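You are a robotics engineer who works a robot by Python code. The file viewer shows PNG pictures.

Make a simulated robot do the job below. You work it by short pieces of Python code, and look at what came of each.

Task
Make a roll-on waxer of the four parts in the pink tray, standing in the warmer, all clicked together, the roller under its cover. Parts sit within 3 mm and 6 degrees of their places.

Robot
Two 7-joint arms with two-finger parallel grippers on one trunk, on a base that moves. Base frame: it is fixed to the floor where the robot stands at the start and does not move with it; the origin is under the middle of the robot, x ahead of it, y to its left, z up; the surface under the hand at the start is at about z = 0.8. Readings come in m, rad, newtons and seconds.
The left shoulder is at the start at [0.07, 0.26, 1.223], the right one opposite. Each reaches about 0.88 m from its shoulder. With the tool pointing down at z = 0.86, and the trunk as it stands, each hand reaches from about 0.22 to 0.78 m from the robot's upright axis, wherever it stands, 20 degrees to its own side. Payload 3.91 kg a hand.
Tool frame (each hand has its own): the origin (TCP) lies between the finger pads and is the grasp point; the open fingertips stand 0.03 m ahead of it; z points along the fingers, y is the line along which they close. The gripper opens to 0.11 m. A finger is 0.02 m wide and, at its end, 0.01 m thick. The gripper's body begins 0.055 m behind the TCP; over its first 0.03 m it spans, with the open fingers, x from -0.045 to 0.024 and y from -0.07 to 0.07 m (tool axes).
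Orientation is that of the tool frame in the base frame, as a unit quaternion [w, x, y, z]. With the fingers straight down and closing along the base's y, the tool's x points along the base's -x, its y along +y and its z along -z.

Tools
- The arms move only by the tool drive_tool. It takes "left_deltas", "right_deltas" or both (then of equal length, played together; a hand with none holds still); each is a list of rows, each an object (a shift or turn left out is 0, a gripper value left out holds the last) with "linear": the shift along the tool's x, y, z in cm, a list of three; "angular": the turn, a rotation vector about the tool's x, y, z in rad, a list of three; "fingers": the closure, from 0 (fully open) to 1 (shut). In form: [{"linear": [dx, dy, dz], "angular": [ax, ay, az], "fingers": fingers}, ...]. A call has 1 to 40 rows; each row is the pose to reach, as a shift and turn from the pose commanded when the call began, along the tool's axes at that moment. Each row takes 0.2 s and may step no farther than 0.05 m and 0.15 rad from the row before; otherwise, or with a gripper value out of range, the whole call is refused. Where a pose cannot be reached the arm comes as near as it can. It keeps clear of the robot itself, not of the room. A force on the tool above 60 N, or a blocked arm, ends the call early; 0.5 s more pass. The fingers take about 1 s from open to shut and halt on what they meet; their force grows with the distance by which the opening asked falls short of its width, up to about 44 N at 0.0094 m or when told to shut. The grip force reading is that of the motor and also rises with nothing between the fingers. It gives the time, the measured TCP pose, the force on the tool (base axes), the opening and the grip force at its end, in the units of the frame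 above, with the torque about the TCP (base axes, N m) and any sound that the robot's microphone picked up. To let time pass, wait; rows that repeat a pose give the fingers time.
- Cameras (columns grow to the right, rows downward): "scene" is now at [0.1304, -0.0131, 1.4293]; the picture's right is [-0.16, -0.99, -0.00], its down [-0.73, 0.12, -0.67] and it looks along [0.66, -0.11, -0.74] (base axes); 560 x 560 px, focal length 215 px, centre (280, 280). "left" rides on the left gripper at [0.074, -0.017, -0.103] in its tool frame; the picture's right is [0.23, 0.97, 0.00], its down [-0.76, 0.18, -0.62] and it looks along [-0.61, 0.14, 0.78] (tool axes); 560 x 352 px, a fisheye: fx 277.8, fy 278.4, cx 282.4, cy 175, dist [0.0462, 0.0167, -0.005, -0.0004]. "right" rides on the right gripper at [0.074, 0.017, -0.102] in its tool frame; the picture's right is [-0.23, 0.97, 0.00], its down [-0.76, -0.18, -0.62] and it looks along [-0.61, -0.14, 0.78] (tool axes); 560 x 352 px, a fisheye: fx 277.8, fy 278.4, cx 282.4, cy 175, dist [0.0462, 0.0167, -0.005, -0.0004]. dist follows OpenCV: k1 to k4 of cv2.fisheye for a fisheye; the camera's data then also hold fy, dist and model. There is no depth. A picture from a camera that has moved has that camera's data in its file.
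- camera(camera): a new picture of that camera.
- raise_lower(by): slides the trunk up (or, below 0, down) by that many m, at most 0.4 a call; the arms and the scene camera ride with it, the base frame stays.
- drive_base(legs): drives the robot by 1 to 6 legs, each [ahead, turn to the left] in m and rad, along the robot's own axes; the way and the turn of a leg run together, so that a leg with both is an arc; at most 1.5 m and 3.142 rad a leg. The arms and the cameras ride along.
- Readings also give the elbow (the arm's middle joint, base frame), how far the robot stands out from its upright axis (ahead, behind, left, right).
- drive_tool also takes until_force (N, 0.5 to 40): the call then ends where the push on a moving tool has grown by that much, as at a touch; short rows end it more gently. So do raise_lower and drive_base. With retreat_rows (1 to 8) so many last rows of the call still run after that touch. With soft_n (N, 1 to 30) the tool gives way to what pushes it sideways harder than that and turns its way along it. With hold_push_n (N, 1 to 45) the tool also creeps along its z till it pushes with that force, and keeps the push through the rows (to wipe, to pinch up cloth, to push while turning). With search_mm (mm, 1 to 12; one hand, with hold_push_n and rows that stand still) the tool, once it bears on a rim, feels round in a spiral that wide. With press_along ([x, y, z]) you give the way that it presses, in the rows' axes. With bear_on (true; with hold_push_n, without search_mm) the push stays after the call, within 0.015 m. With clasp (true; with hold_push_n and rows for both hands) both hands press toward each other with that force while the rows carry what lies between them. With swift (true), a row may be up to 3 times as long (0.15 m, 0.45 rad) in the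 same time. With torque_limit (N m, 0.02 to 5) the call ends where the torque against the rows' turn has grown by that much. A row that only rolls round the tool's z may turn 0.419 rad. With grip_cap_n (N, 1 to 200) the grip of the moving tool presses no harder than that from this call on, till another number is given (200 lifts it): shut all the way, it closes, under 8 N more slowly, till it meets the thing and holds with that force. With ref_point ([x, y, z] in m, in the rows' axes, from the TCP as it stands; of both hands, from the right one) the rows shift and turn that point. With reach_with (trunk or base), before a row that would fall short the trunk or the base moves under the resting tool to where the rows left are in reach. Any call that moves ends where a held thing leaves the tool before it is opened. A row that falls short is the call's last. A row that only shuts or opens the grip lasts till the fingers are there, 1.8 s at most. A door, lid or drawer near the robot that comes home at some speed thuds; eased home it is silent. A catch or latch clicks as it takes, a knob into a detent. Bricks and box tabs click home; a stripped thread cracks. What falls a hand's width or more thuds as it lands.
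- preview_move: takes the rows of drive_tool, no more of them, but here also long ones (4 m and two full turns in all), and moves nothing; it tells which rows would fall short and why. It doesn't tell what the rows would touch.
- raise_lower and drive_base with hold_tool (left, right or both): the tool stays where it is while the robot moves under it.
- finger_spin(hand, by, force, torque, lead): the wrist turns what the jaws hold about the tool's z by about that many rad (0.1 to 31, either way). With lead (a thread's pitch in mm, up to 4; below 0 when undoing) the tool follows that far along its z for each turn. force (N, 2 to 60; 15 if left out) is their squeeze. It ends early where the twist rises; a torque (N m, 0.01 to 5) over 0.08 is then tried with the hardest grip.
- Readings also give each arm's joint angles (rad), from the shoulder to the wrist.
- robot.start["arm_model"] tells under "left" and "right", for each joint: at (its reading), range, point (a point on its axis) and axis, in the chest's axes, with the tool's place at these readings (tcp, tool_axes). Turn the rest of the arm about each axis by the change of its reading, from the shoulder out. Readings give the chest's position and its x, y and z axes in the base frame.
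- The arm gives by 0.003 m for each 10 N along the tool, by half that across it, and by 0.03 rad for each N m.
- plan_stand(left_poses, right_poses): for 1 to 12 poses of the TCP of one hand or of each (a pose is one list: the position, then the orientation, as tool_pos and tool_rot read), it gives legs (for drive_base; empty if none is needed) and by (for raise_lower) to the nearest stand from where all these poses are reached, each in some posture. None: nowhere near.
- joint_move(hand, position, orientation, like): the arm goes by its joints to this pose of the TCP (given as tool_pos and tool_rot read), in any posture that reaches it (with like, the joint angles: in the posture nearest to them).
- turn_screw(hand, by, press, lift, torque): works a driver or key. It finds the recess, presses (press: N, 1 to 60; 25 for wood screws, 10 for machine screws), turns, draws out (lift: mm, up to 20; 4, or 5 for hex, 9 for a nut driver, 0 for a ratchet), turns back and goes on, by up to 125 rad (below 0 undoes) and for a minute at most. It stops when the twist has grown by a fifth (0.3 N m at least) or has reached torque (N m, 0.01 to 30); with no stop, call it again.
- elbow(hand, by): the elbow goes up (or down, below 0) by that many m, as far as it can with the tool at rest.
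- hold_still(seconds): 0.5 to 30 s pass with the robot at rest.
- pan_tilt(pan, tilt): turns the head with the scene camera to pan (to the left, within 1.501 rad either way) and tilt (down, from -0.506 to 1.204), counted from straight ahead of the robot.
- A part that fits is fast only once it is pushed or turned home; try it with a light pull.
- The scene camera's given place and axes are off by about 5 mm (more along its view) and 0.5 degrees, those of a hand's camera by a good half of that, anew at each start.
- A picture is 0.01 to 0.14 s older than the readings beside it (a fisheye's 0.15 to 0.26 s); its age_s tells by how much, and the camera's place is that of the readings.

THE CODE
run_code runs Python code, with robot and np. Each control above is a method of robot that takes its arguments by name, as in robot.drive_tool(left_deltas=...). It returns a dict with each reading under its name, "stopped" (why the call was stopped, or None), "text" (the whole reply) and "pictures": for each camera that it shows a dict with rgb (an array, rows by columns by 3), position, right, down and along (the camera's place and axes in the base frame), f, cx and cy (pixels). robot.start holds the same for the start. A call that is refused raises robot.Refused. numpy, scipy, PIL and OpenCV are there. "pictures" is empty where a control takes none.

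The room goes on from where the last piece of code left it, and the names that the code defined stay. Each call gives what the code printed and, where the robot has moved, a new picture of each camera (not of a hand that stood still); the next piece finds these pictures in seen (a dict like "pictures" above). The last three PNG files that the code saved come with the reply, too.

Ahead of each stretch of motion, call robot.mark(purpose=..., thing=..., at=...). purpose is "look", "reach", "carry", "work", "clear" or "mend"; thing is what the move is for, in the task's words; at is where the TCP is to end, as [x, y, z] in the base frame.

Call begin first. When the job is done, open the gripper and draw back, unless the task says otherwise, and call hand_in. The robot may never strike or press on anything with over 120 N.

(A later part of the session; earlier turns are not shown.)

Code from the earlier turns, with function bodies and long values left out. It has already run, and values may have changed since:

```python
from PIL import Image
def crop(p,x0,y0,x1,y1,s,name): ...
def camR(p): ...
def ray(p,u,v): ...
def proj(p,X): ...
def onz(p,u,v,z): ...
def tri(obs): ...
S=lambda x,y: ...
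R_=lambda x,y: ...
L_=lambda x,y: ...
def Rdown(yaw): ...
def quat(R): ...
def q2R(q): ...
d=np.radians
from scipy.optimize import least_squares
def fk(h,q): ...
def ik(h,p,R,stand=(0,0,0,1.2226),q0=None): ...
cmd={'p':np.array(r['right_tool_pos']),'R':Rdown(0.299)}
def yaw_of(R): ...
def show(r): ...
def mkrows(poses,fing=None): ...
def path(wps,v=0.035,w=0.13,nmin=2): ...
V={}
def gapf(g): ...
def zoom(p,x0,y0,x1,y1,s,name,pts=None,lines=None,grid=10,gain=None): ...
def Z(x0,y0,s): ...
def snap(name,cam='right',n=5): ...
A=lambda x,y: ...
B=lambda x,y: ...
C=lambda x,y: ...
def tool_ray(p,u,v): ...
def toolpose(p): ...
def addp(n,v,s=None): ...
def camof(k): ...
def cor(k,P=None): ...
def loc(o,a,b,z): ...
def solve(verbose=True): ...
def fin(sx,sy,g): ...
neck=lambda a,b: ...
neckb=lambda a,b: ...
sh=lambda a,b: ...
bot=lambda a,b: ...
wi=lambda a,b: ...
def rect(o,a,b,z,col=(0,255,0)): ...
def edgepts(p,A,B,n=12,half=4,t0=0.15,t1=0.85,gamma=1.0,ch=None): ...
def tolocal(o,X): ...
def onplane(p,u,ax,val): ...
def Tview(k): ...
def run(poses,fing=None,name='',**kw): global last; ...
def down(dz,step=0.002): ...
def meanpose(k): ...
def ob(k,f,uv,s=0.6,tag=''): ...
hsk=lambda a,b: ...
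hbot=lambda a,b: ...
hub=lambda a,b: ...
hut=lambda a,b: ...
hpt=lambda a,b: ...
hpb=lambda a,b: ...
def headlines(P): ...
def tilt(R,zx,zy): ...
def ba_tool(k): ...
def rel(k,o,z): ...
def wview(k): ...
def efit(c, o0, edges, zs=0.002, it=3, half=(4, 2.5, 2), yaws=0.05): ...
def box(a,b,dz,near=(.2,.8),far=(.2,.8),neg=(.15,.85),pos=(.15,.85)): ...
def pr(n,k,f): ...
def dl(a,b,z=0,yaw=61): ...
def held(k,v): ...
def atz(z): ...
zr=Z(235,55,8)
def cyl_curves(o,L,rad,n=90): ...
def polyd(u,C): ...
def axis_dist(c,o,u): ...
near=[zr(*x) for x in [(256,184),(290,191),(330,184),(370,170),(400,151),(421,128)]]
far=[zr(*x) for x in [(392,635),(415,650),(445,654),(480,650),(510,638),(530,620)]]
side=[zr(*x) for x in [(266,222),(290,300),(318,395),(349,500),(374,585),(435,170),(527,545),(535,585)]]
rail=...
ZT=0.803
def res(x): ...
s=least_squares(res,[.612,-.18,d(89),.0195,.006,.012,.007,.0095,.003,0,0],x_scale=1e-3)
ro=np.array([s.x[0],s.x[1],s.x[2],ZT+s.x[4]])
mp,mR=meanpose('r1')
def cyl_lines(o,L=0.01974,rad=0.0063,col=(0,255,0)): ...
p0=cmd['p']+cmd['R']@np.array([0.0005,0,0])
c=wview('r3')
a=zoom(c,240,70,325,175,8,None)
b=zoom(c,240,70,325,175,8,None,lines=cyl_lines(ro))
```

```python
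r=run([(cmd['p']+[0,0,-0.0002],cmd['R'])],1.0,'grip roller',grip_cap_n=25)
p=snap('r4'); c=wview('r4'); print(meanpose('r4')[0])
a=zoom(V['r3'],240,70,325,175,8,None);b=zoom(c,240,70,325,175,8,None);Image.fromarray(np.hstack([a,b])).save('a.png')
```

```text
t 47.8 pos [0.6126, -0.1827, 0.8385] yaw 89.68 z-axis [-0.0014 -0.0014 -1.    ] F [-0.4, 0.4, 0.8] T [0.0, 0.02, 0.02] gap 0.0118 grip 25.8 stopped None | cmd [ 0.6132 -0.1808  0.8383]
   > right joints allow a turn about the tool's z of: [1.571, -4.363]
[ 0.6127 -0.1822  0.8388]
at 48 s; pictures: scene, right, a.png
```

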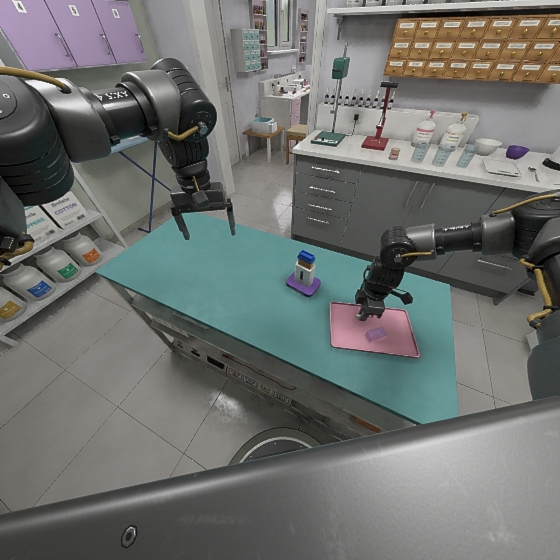

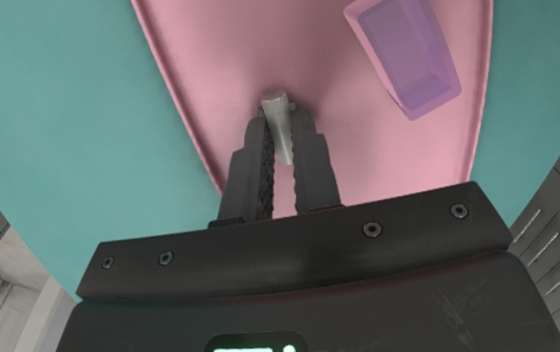

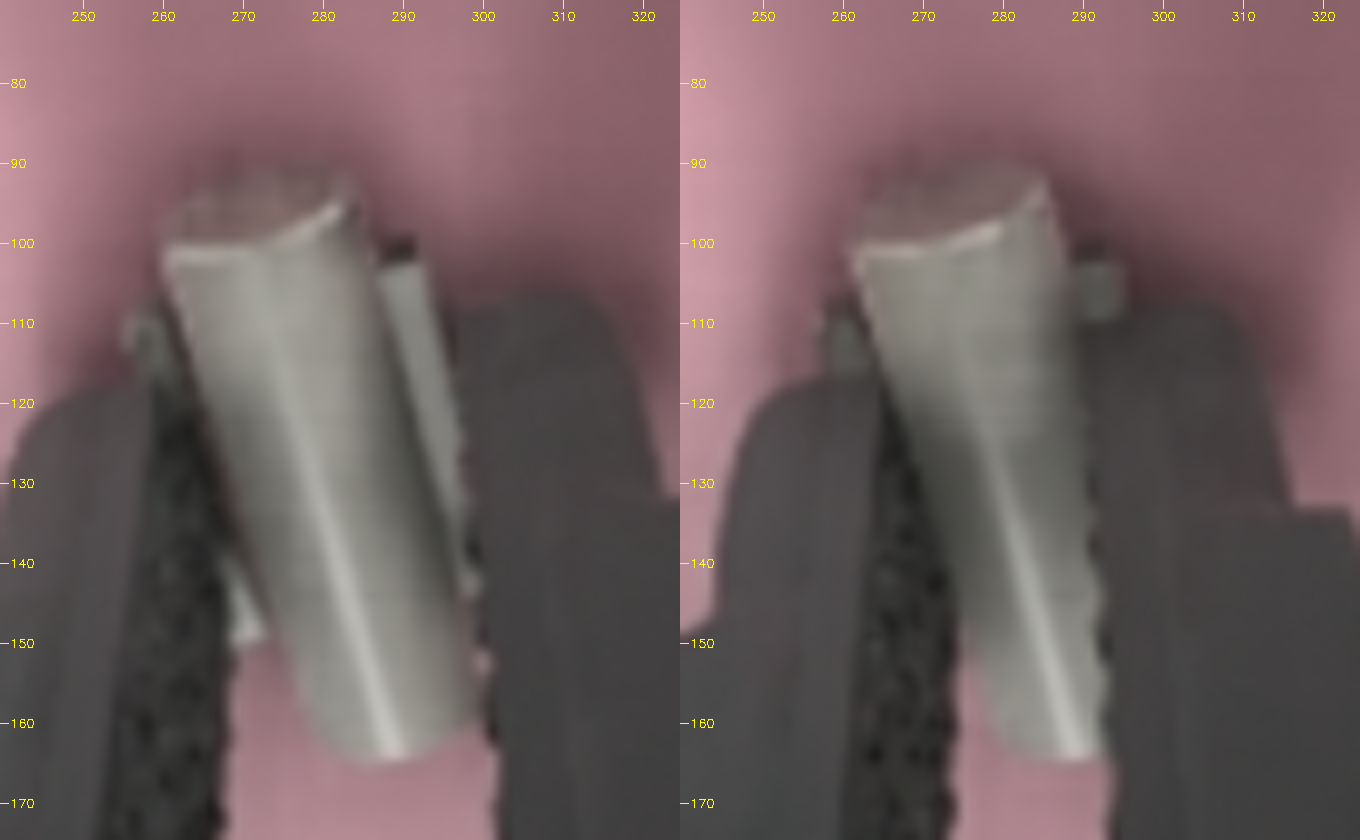

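```python
robot.mark(purpose="carry",thing="roller",at=[0.7372,0.0236,0.986])
r=run(path([(cmd['p']+[0,0,0.018],cmd['R'])],v=0.009),None,'lift roller')
p=snap('r5'); c=wview('r5'); print(meanpose('r5')[0])
a=zoom(V['r4'],240,70,325,175,8,None);b=zoom(c,240,70,325,175,8,None);Image.fromarray(np.hstack([a,b])).save('a.png')
```

```text
t 48.8 pos [0.6132, -0.1812, 0.8566] yaw 89.68 z-axis [-0.0057  0.     -1.    ] F [-0.5, -0.2, 0.5] T [-0.03, 0.01, 0.01] gap 0.0118 grip 25.5 stopped None | cmd [ 0.6132 -0.1808  0.8563]
   > right joints allow a turn about the tool's z of: [1.571, -4.363]
[ 0.6131 -0.1812  0.8567]
at 49 s; pictures: scene, right, a.png
```

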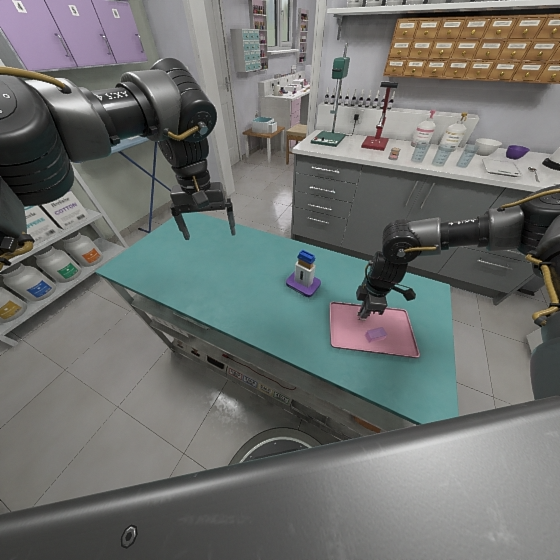

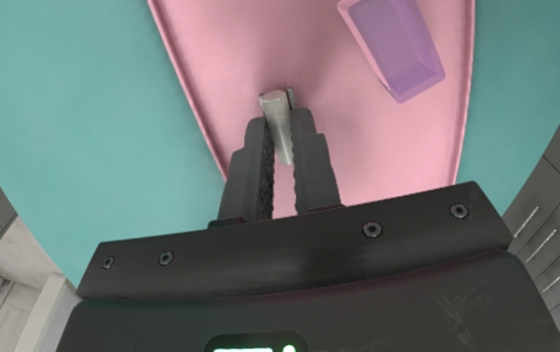

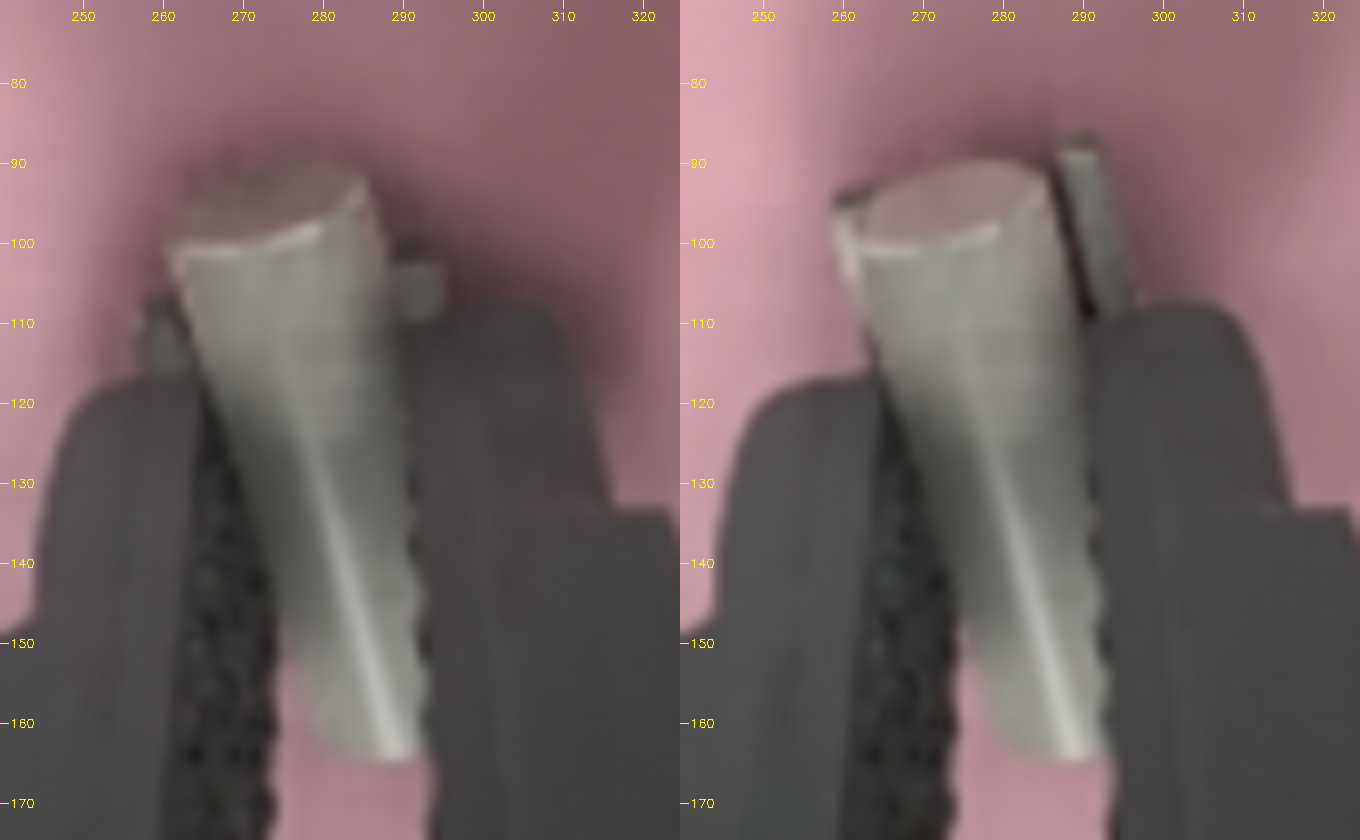

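```python
zr=Z(240,70,8); o_=lambda x,y:zr(x-680,y)
near=[o_(*x) for x in [(857,245),(885,248),(920,249),(955,242),(990,228),(1025,207),(1044,183),(1020,164),(985,160),(945,168),(905,187),(872,212)]]
far=[o_(*x) for x in [(1003,737),(1025,754),(1050,760),(1075,760),(1097,756)]]
side=[o_(*x) for x in [(866,305),(880,350),(900,412),(930,515),(965,630),(990,705),(1056,220),(1070,280)]]
tp,tR=meanpose('r5')
for dep in (0.027,0.028,0.029,0.030):
    def res(x):
        o=np.array([x[0],x[1],x[2],tp[2]-dep]); Cn,Cf=[proj(c,C) for C in cyl_curves(o,x[3],x[4])]
        return np.array([polyd(np.array(u),Cn) for u in near]+[polyd(np.array(u),Cf) for u in far]+[(axis_dist(c,o,u)-x[4])*1900 for u in side])
    s=least_squares(res,[tp[0],tp[1],d(89.5),.0195,.006],x_scale=1e-3)
    print(dep,tR.T@(np.array([s.x[0],s.x[1],tp[2]-dep])-tp)*1000,np.degrees(s.x[2])-yaw_of(tR),s.x[3:]*2000,np.sqrt((s.fun**2).mean()))
c9=wview('h9'); tp9,_=meanpose('h9')
HE9=box(.0203,.0068,0,None,(.2,.8),(.1,.9),None)+box(.0242,.0114,0,None,(.2,.8),(.4,.9),None)+box(.0277,.0147,-.0131,None,None,(.08,.18),(.1,.55))+box(.0277,.0147,-.0204,(.2,.8),None,None,None)
fh9=efit(c9,[tp9[0],tp9[1],d(61),tp9[2]-.017],HE9,zs=0.002,half=(3,2,1.5)); pr('head','h9',fh9)
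Rn=Rdown(d(60.8))
ps_=path([([0.63,-0.15,0.92],Rdown(d(84))),([0.70,-0.04,0.998],Rdown(d(66))),([0.7378,0.0232,0.9975],Rn)],v=0.03)
r=run(ps_,None,'carry roller')
p=snap('r6'); snap('L15','left'); print(meanpose('r6')[0])
zoom(p,225,35,325,175,7,'b.png',gain=0.8); zoom(cor('L15'),0,0,130,95,8,'c.png',gain=0.8);
```

```text
0.027 [ 1.5632  0.4762 27.002 ] 0.20422299698574875 [38.03   12.3516] 0.34449193932892463
0.028 [ 1.0247  0.3492 28.0016] 0.20458924529336286 [38.3294 12.451 ] 0.34483444503117233
0.029 [ 0.4862  0.2222 29.0012] 0.2049610488898992 [38.6288 12.5505] 0.34517316018519123
0.03 [-0.0524  0.0951 30.0008] 0.20533881426426603 [38.9282 12.6499] 0.3455081550524856
head h9 world [0.7366 0.0233 0.957 ] yaw 60.48 in tool mm [ 0.96  0.03 16.12] dyaw -0.03 res [-0.2, -0.06, 0.09, 0.22, 0.09, 0.2, -0.1]
t 51.6 pos [0.7368, 0.022, 0.9989] yaw 61.08 z-axis [ 0.0027 -0.0007 -1.    ] F [0.0, 0.4, -0.1] T [0.02, -0.01, 0.02] gap 0.0118 grip 26.0 stopped None | cmd [0.7378 0.0232 0.9975]
   > right joints allow a turn about the tool's z of: [1.396, -5.061]
[0.7368 0.0219 0.999 ]
at 52 s; pictures: scene, right, b.png, c.png
```

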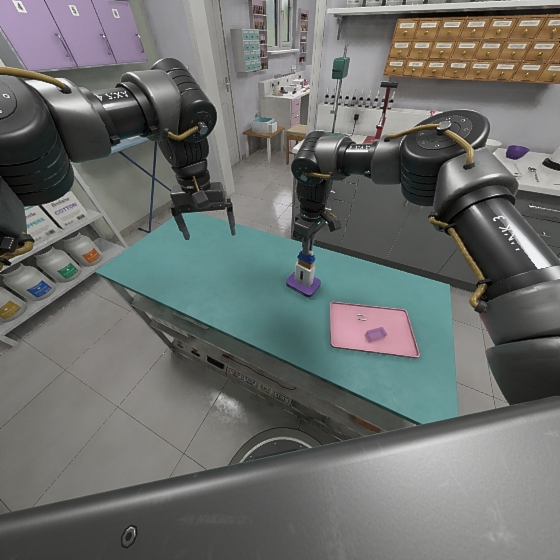

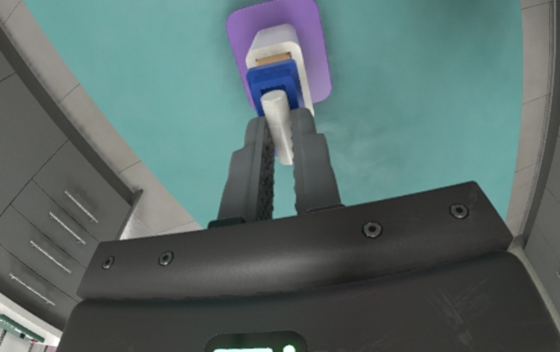

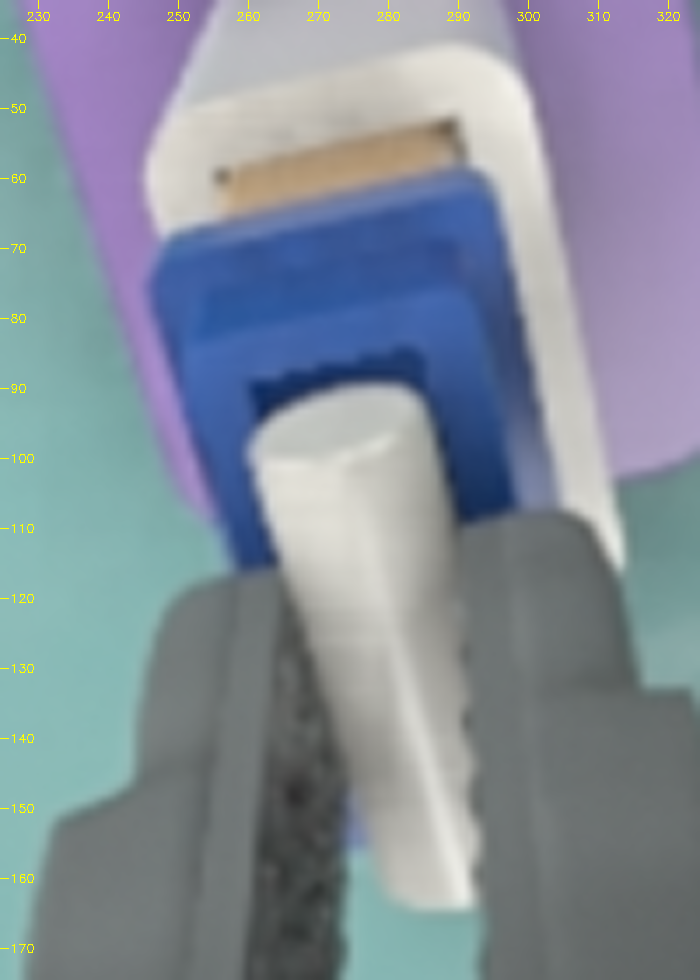

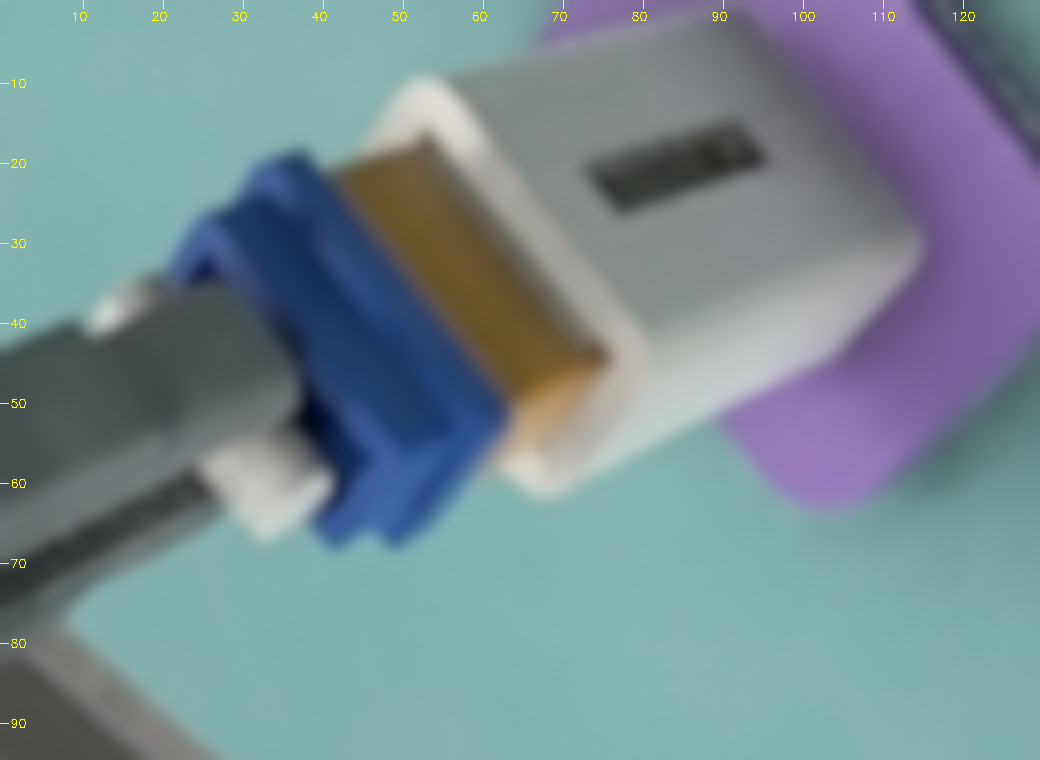

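```python
c=wview('r6')
HR=box(.0203,.0068,0,(.2,.8),None,(.03,.08),(.03,.08))+box(.0277,.0147,-.0131,None,None,(.08,.45),(.1,.4))+box(.0277,.0147,-.0204,(.2,.8),None,None,None)+box(.0242,.0114,0,(.2,.8),None,None,None)
f=efit(c,fh9[0]-[0,0,0,0.0003],HR,zs=0.0008,yaws=0.01,half=(3,2,1.5)); pr('head','r6',f)
rb=held('r6',[0.5,0.15,29]); print('roller in head',tolocal(f[0],rb[:2])*1000,rb[2]-f[0][3])
zoom(c,235,50,315,175,8,'b.png',pts=f[2],lines=rect(f[0],.0203,.0068,f[0][3]));
```

```text
head r6 world [0.7377 0.0218 0.9574] yaw 60.48 in tool mm [-0.25 -0.8  41.53] dyaw -0.61 res [-0.21, -0.1, -0.01, 0.15, 0.04, 0.04, 0.11]
roller in head [[-0.7763  0.968 ]] 0.012528234826117202
at 52 s; pictures: b.png
```

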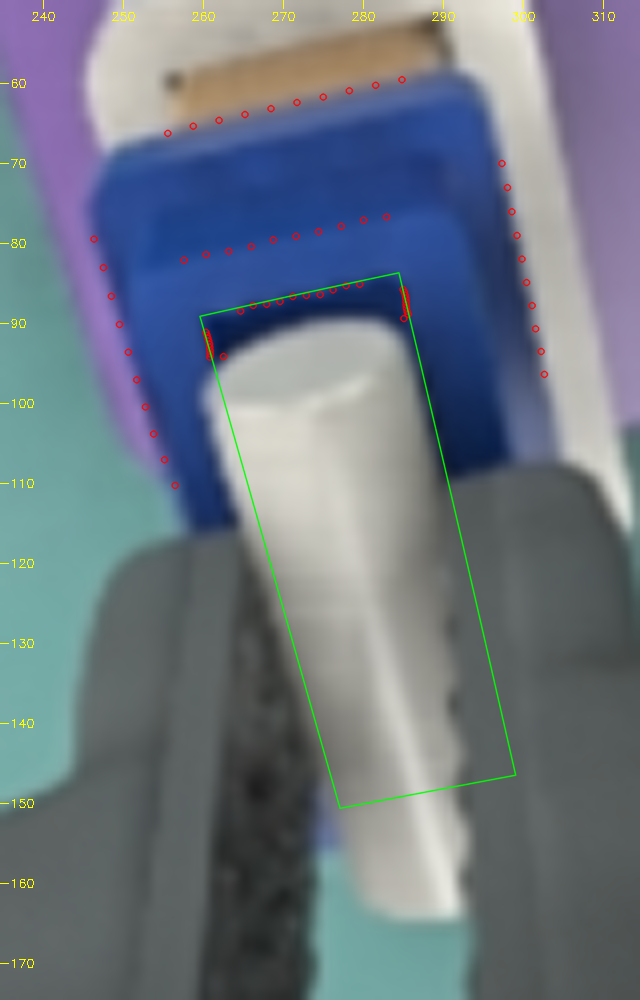

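```python
Rn=Rdown(d(60.2))
p0=cmd['p']+dl(0.5,-0.5)
r=run([(p0+[0,0,-0.002],Rn),(p0+[0,0,-0.0042],Rn)],None,'roller align')
p=snap('r7'); c=wview('r7')
HR=box(.0203,.0068,0,(.1,.5),None,None,None)+box(.0277,.0147,-.0131,None,None,(.08,.42),(.1,.38))+box(.0277,.0147,-.0204,(.2,.8),None,None,None)+box(.0242,.0114,0,(.2,.8),None,None,None)
f=efit(c,fh9[0]-[0,0,0,0.0003],HR,zs=0.0008,yaws=0.01,half=(3,2,1.5)); pr('head','r7',f)
rb=held('r7',[0.5,0.15,29]); print('roller in head',tolocal(f[0],rb[:2])*1000,rb[2]-f[0][3])
zoom(c,235,50,315,175,8,'b.png',pts=f[2],lines=rect(f[0],.0203,.0068,f[0][3]));
```

```text
t 52.4 pos [0.737, 0.0237, 0.9941] yaw 60.26 z-axis [-0.001   0.0017 -1.    ] F [0.0, -0.1, -0.1] T [-0.02, -0.02, -0.03] gap 0.0118 grip 25.9 stopped None | cmd [0.7385 0.0234 0.9933]
   > right joints allow a turn about the tool's z of: [1.222, -5.061]
head r7 world [0.7371 0.0236 0.9569] yaw 60.48 in tool mm [ 0.57 -0.64 37.81] dyaw 0.22 res [-0.09, -0.01, 0.02, -0.02, 0.1]
roller in head [[0.0614 0.771 ]] 0.008806587337712668
at 52 s; pictures: scene, right, b.png
```

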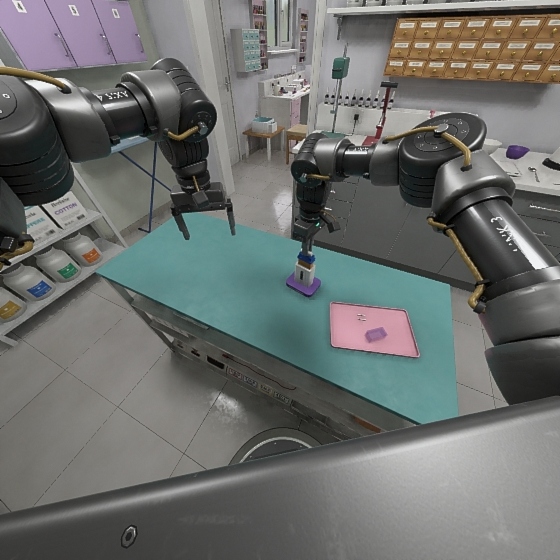

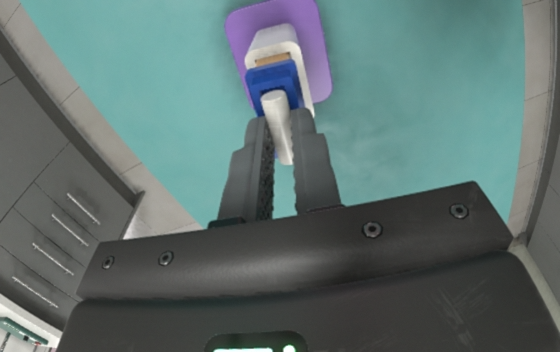

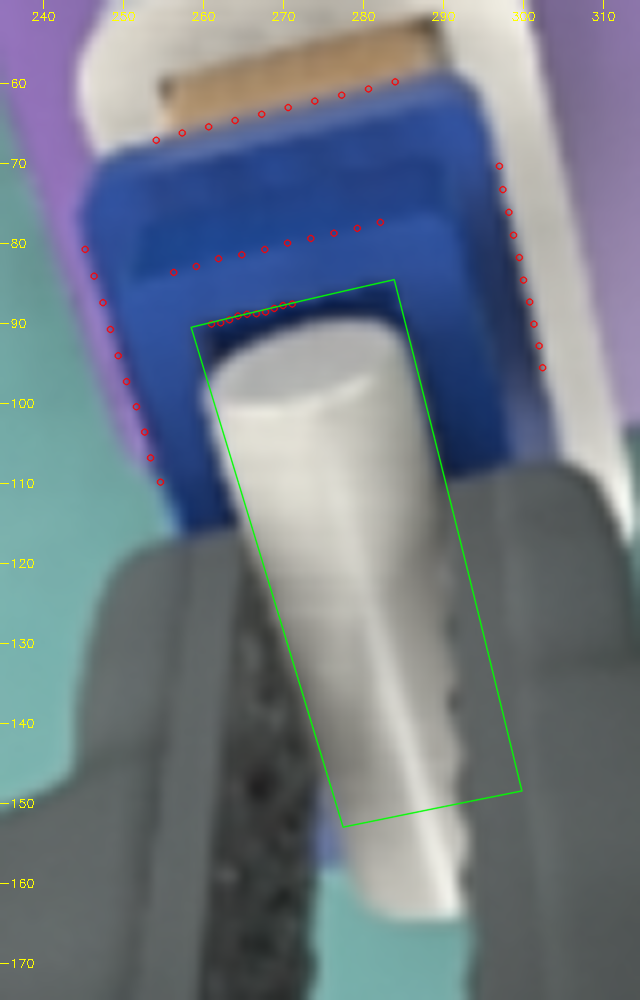

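```python
p0=cmd['p']+dl(0,-0.6)
r=run([(p0+[0,0,-z],Rn) for z in (0.001,0.0025,0.004,0.0055,0.007,0.0085,0.010)],None,'roller in',until_force=5)
p=snap('r8'); c=wview('r8'); snap('L16','left')
HR=box(.0277,.0147,-.0131,None,None,(.08,.40),(.1,.36))+box(.0277,.0147,-.0204,(.2,.8),None,None,None)+box(.0242,.0114,0,(.2,.8),None,None,None)
f=efit(c,fh9[0]-[0,0,0,0.0003],HR,zs=0.0008,yaws=0.01,half=(3,2,1.5)); pr('head','r8',f)
rb=held('r8',[0.5,0.15,29]); print('roller in head',tolocal(f[0],rb[:2])*1000,rb[2]-f[0][3])
a=zoom(c,235,50,315,175,8,None,pts=f[2],lines=rect(f[0],.0203,.0068,f[0][3]));b=zoom(c,235,50,315,175,8,None,gain=0.8);Image.fromarray(np.hstack([a,b])).save('b.png');zoom(cor('L16'),0,0,130,95,8,'c.png',gain=0.8);
```

```text
t 54.3 pos [0.7383, 0.0221, 0.9885] yaw 60.41 z-axis [-0.001   0.0017 -1.    ] F [-0.6, 0.2, 1.3] T [0.0, -0.01, 0.02] gap 0.0118 grip 25.5 stopped stopped in row 7 (right hand): the force on the tool changed by as much as was asked; the commanded pose now lies on the row's line, as far along as the tool got | cmd [0.739  0.0231 0.9885]
   > right joints allow a turn about the tool's z of: [1.396, -5.061]
   > stopped in row 7 (right hand): the force on the tool changed by as much as was asked; the commanded pose now lies on the row's line, as far along as the tool got
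head r8 world [0.7378 0.0225 0.9574] yaw 60.42 in tool mm [ 0.3   0.9  30.88] dyaw 0.08 res [0.08, 0.1, -0.05, 0.03]
roller in head [[-0.2005 -0.7477]] 0.0018793367890000967
at 54 s; pictures: scene, right, b.png, c.png
```

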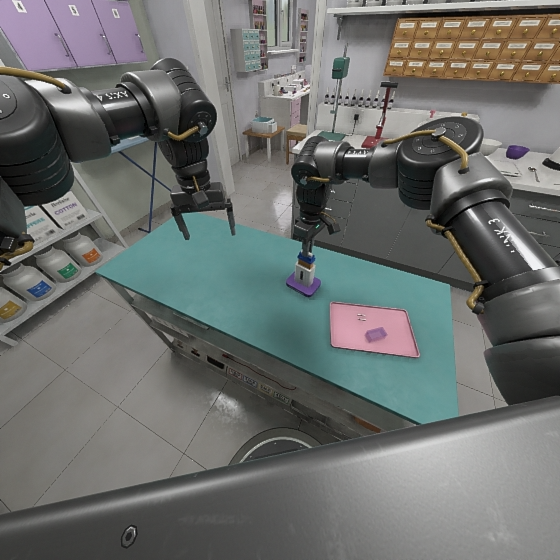

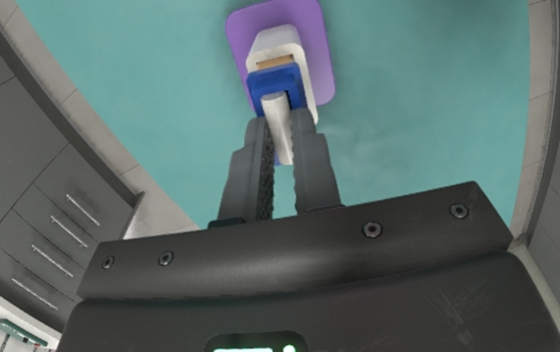

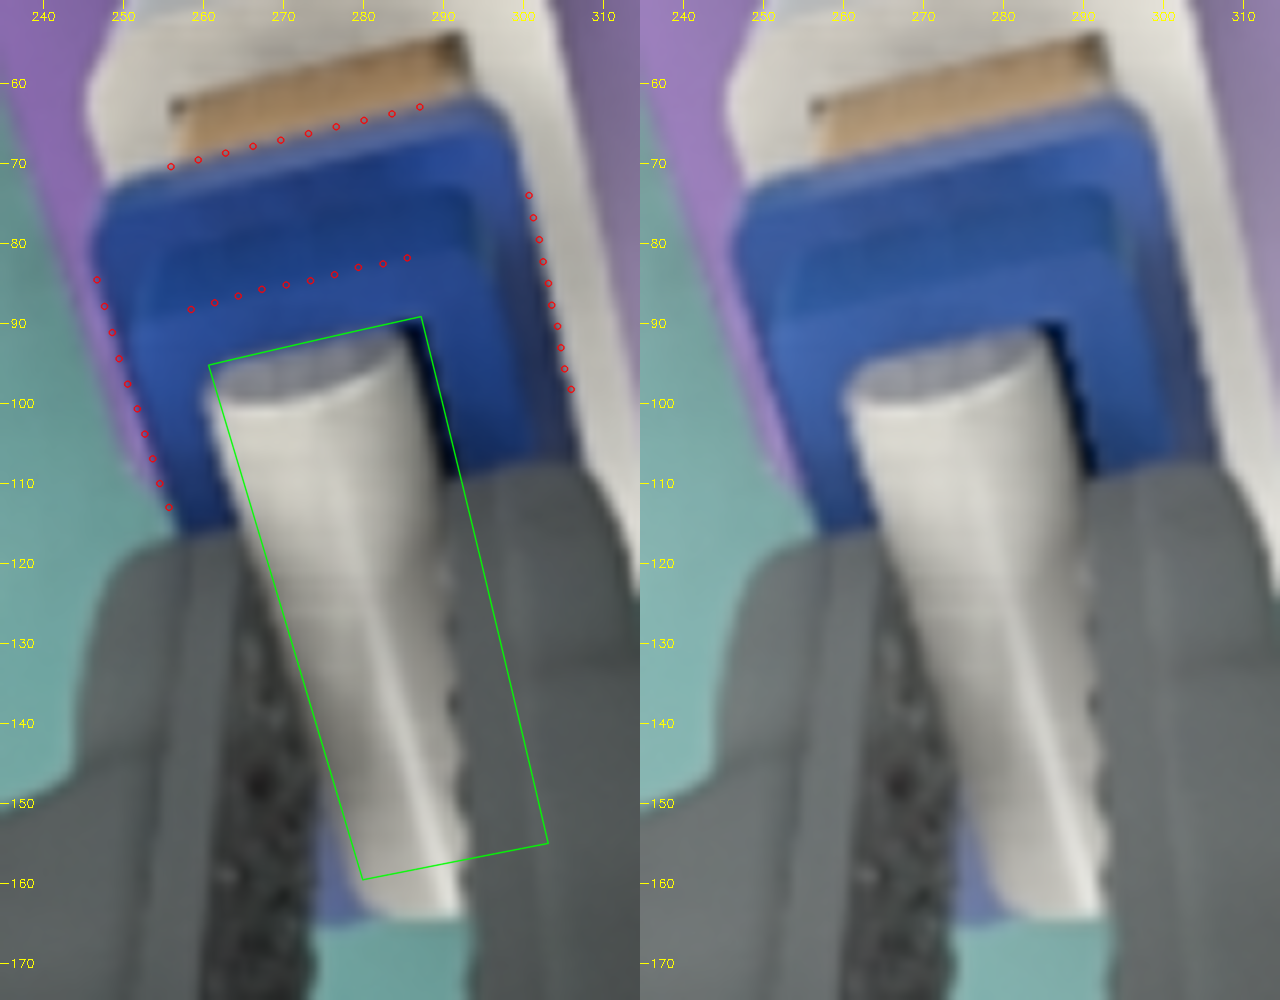

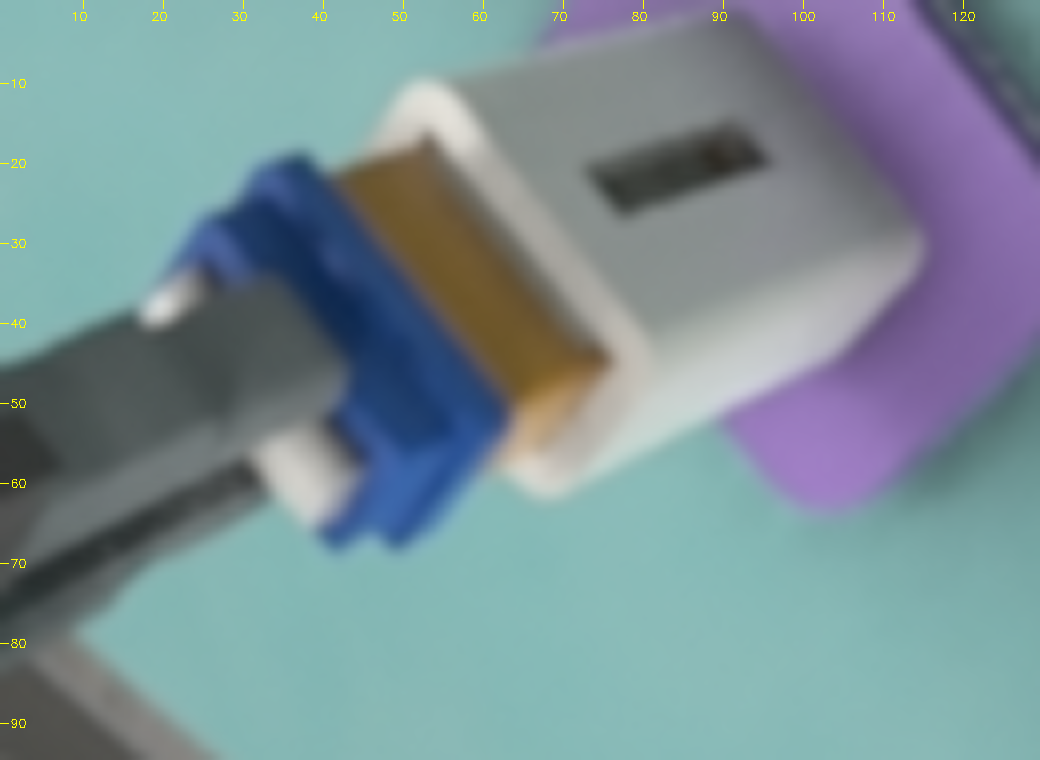

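```python
robot.mark(purpose="work",thing="roller",at=[0.738,0.023,0.986])
p0=cmd['p']+dl(0.1,0.6)
r=run([(p0+[0,0,-z],Rn) for z in (0.0005,0.002,0.004,0.006,0.008,0.010,0.012)],None,'press roller',until_force=28)
p=snap('r9'); c=wview('r9'); snap('L17','left')
f=efit(c,fh9[0]-[0,0,0,0.0003],HR,zs=0.0008,yaws=0.01,half=(3,2,1.5)); pr('head','r9',f)
rb=held('r9',[0.5,0.15,29]); print('roller in head',tolocal(f[0],rb[:2])*1000,rb[2]-f[0][3])
a=zoom(V['r8'],235,50,315,175,8,None,gain=0.8);b=zoom(c,235,50,315,175,8,None,gain=0.8);Image.fromarray(np.hstack([a,b])).save('b.png')
```

```text
t 55.9 pos [0.7376, 0.0234, 0.9871] yaw 60.16 z-axis [ 0.0082 -0.0022 -1.    ] F [1.4, -1.0, 21.8] T [-0.12, 0.03, 0.04] gap 0.0118 grip 25.6 stopped None | cmd [0.7385 0.0235 0.9765]
   > right joints allow a turn about the tool's z of: [1.396, -5.061]
head r9 world [0.7365 0.0229 0.9571] yaw 60.38 in tool mm [ 0.38  0.83 30.52] dyaw 0.20 res [0.04, 0.08, -0.06, 0.05]
roller in head [[-0.1281 -0.6723]] 0.0015223158535352388
at 56 s; pictures: scene, b.png
```

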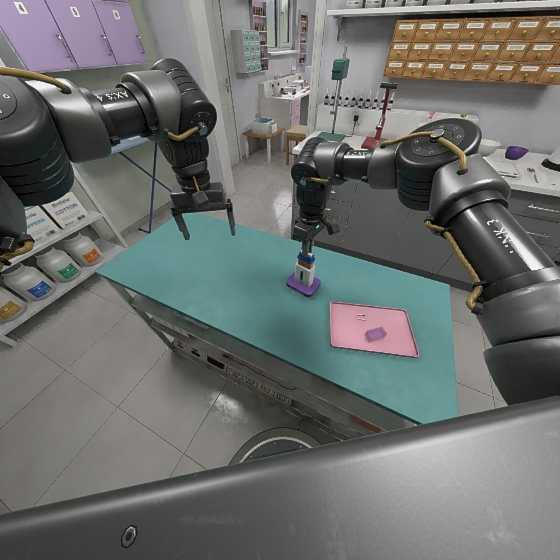

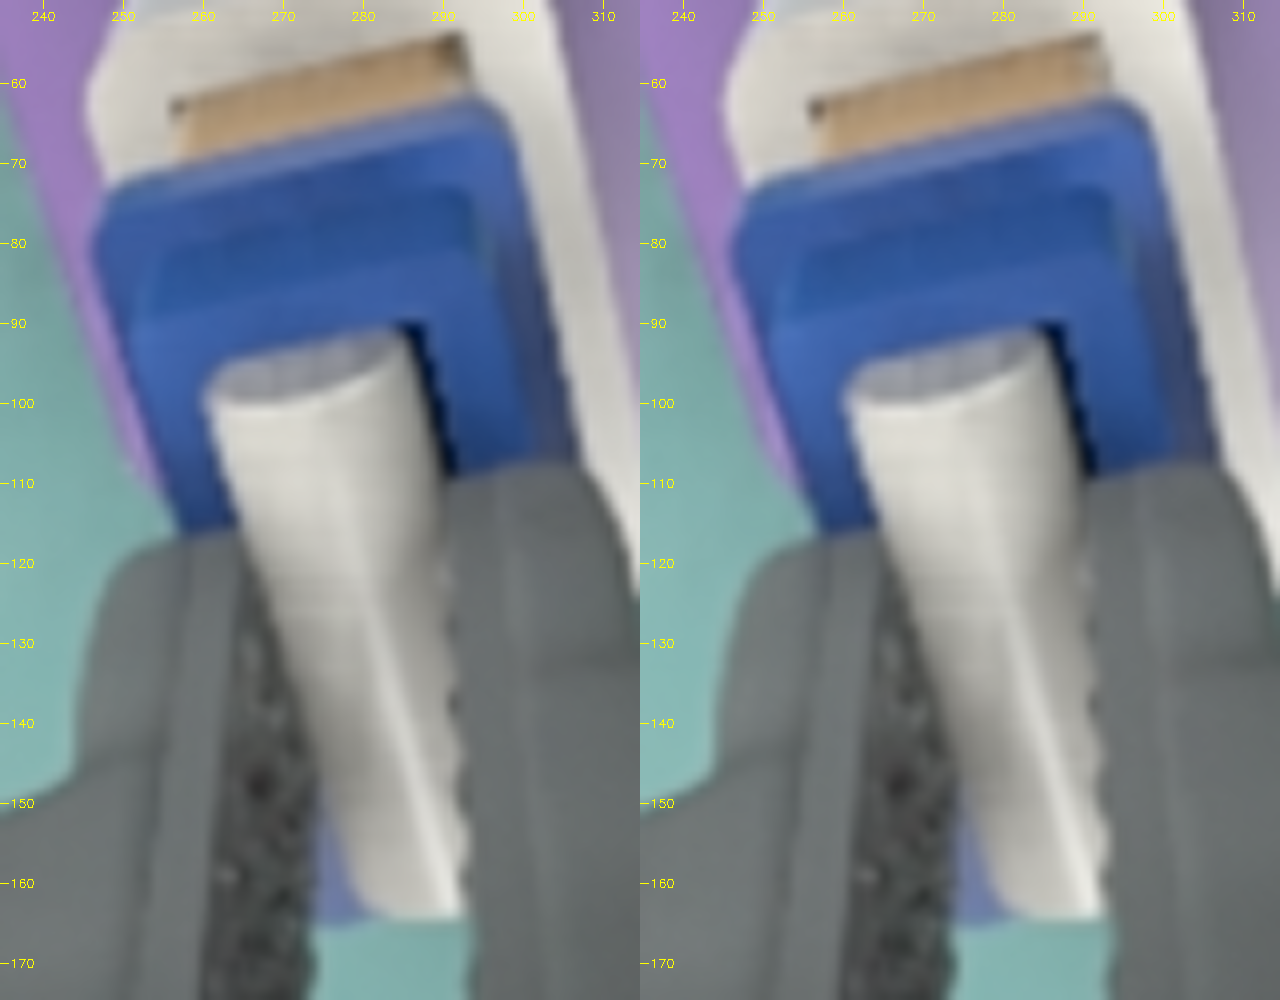

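```python
pxy=cmd['p'].copy()
r=run([atz(0.983),atz(0.9875),atz(0.9885),atz(0.9885),atz(0.992),atz(0.997),atz(0.999)],[None,None]+[gapf(0.019)]*5,'release roller')
p=snap('r10'); c=wview('r10'); snap('L18','left')
f=efit(c,fh9[0]-[0,0,0,0.0003],HR,zs=0.0008,yaws=0.01,half=(3,2,1.5)); pr('head','r10',f)
o=f[0].copy(); o[3]+=0.0008
a=zoom(c,235,50,315,175,8,None,gain=0.8,lines=cyl_lines(o,0.0193,0.00625));b=zoom(c,235,50,315,175,8,None,gain=0.8);Image.fromarray(np.hstack([a,b])).save('b.png');zoom(cor('L18'),0,0,130,95,8,'c.png',gain=0.8);
```

```text
t 57.9 pos [0.7377, 0.0216, 0.9976] yaw 60.16 z-axis [ 0.001  -0.0017 -1.    ] F [0.4, -0.3, -0.4] T [0.0, -0.02, 0.0] gap 0.0188 grip 0.0 stopped None | cmd [0.7385 0.0235 0.999 ]
   > right joints allow a turn about the tool's z of: [1.396, -5.061]
head r10 world [0.7377 0.0217 0.9587] yaw 60.22 in tool mm [ 0.37  0.32 38.64] dyaw 0.05 res [0.12, 0.08, -0.0, -0.0]
at 58 s; pictures: scene, right, b.png, c.png
```

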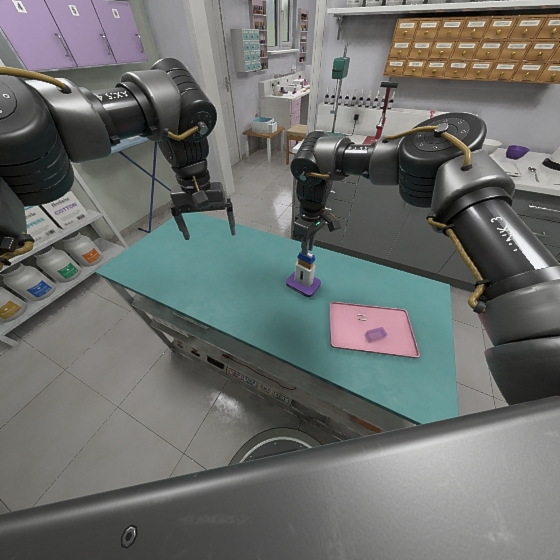

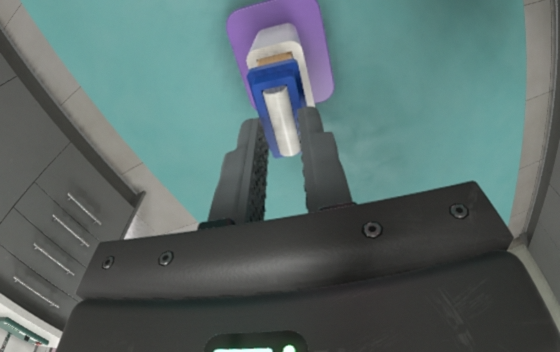

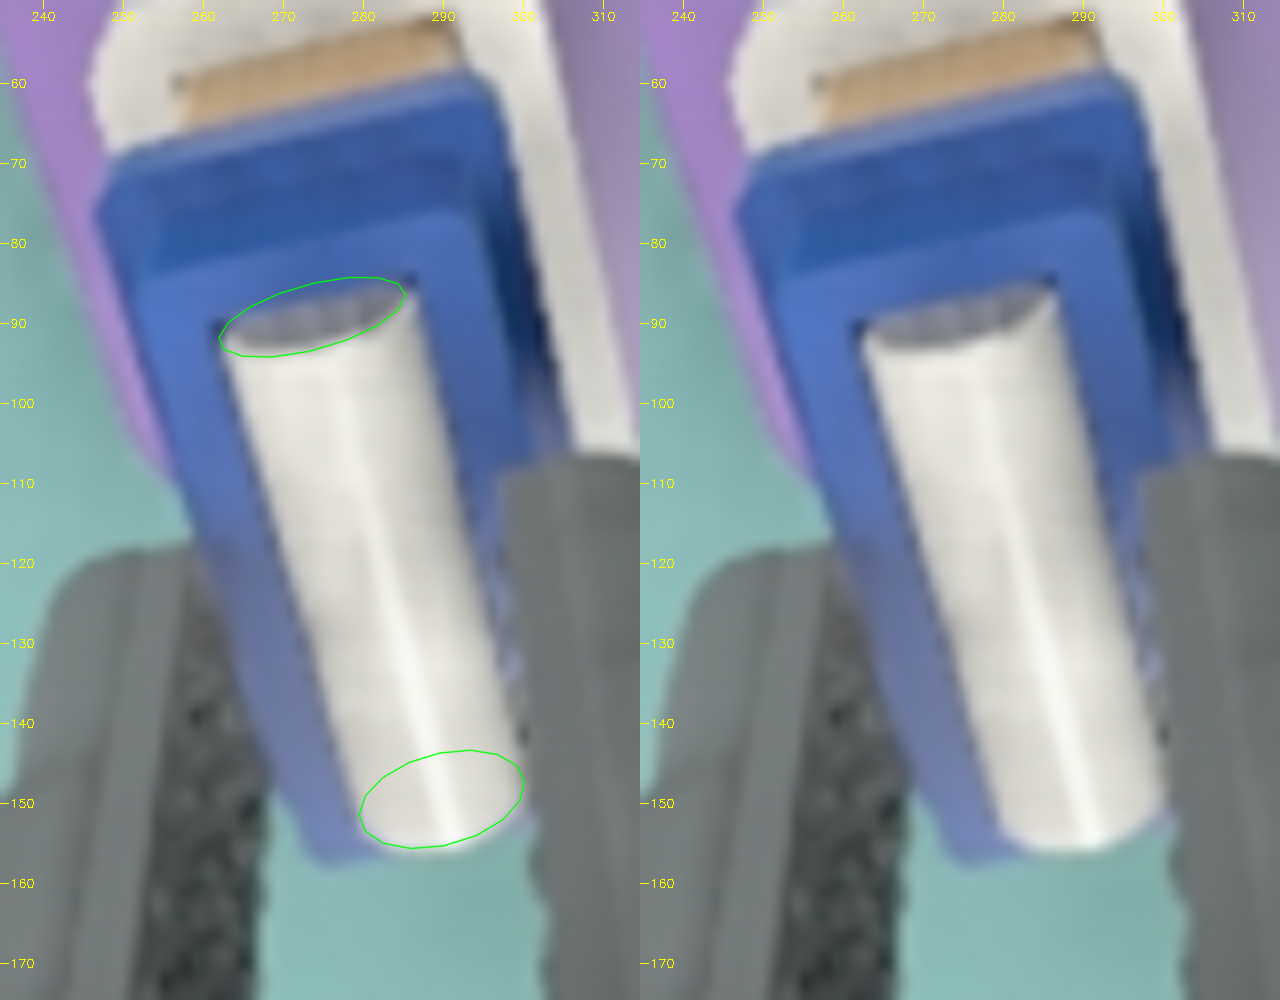

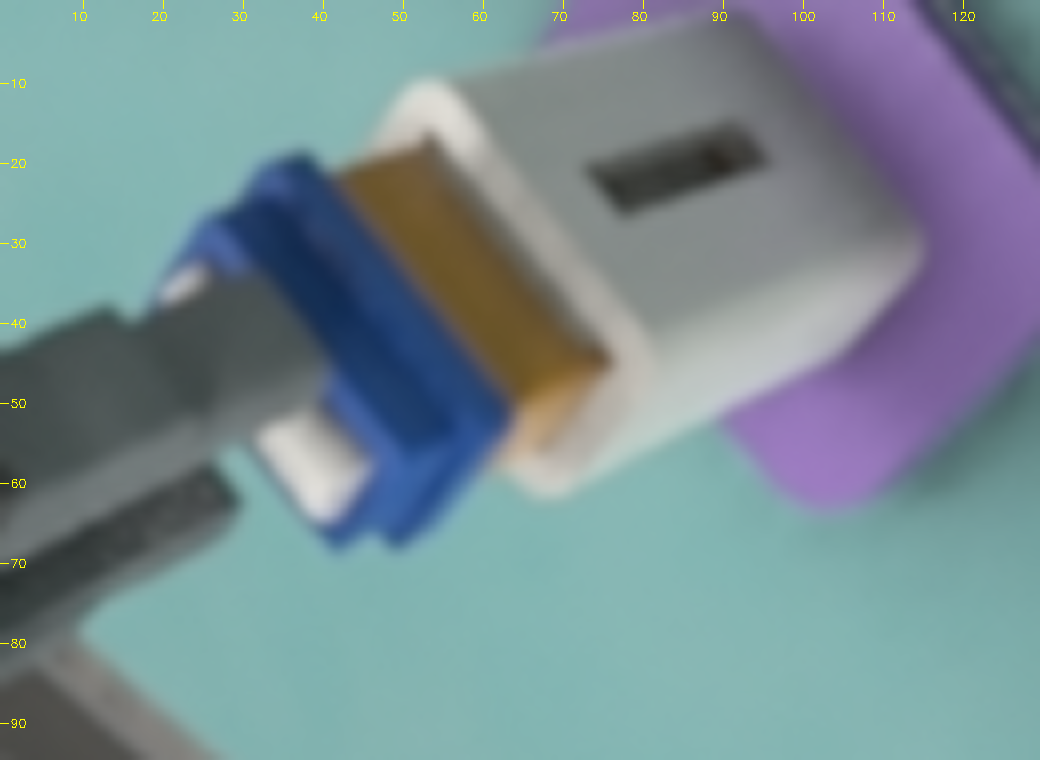

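```python
r=run([atz(0.9995)],1.0,'shut')
r=run([atz(z) for z in (0.997,0.995,0.993,0.991,0.989,0.987,0.985,0.983)],None,'press roller 2',until_force=30)
p=snap('r11'); c=wview('r11'); snap('L19','left')
f=efit(c,fh9[0]-[0,0,0,0.0003],HR,zs=0.0008,yaws=0.01,half=(3,2,1.5)); pr('head','r11',f)
o=f[0].copy(); o[3]+=0.0008
a=zoom(V['r10'],235,50,315,175,8,None,gain=0.8);b=zoom(c,235,50,315,175,8,None,gain=0.8);Image.fromarray(np.hstack([a,b])).save('b.png');zoom(cor('L19'),0,0,130,95,8,'c.png',gain=0.8);
```

```text
t 59.3 pos [0.7377, 0.0215, 0.9981] yaw 60.16 z-axis [ 0.001  -0.0017 -1.    ] F [-0.3, -0.3, -0.6] T [0.02, 0.02, 0.0] gap 0.0 grip 0.1 stopped None | cmd [0.7385 0.0235 0.9995]
   > right joints allow a turn about the tool's z of: [1.396, -5.061]
t 61.1 pos [0.7366, 0.0228, 0.9947] yaw 60.10 z-axis [ 0.0072 -0.0005 -1.    ] F [0.9, -1.2, 23.6] T [-0.09, 0.07, -0.01] gap 0.0 grip 0.2 stopped None | cmd [0.7385 0.0235 0.983 ]
   > right joints allow a turn about the tool's z of: [1.396, -5.061]
   > heard: snap
head r11 world [0.7367 0.0229 0.9576] yaw 60.49 in tool mm [ 0.28  0.86 37.37] dyaw 0.37 res [0.13, 0.09, -0.03, 0.0]
at 61 s; pictures: scene, right, b.png, c.png
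```

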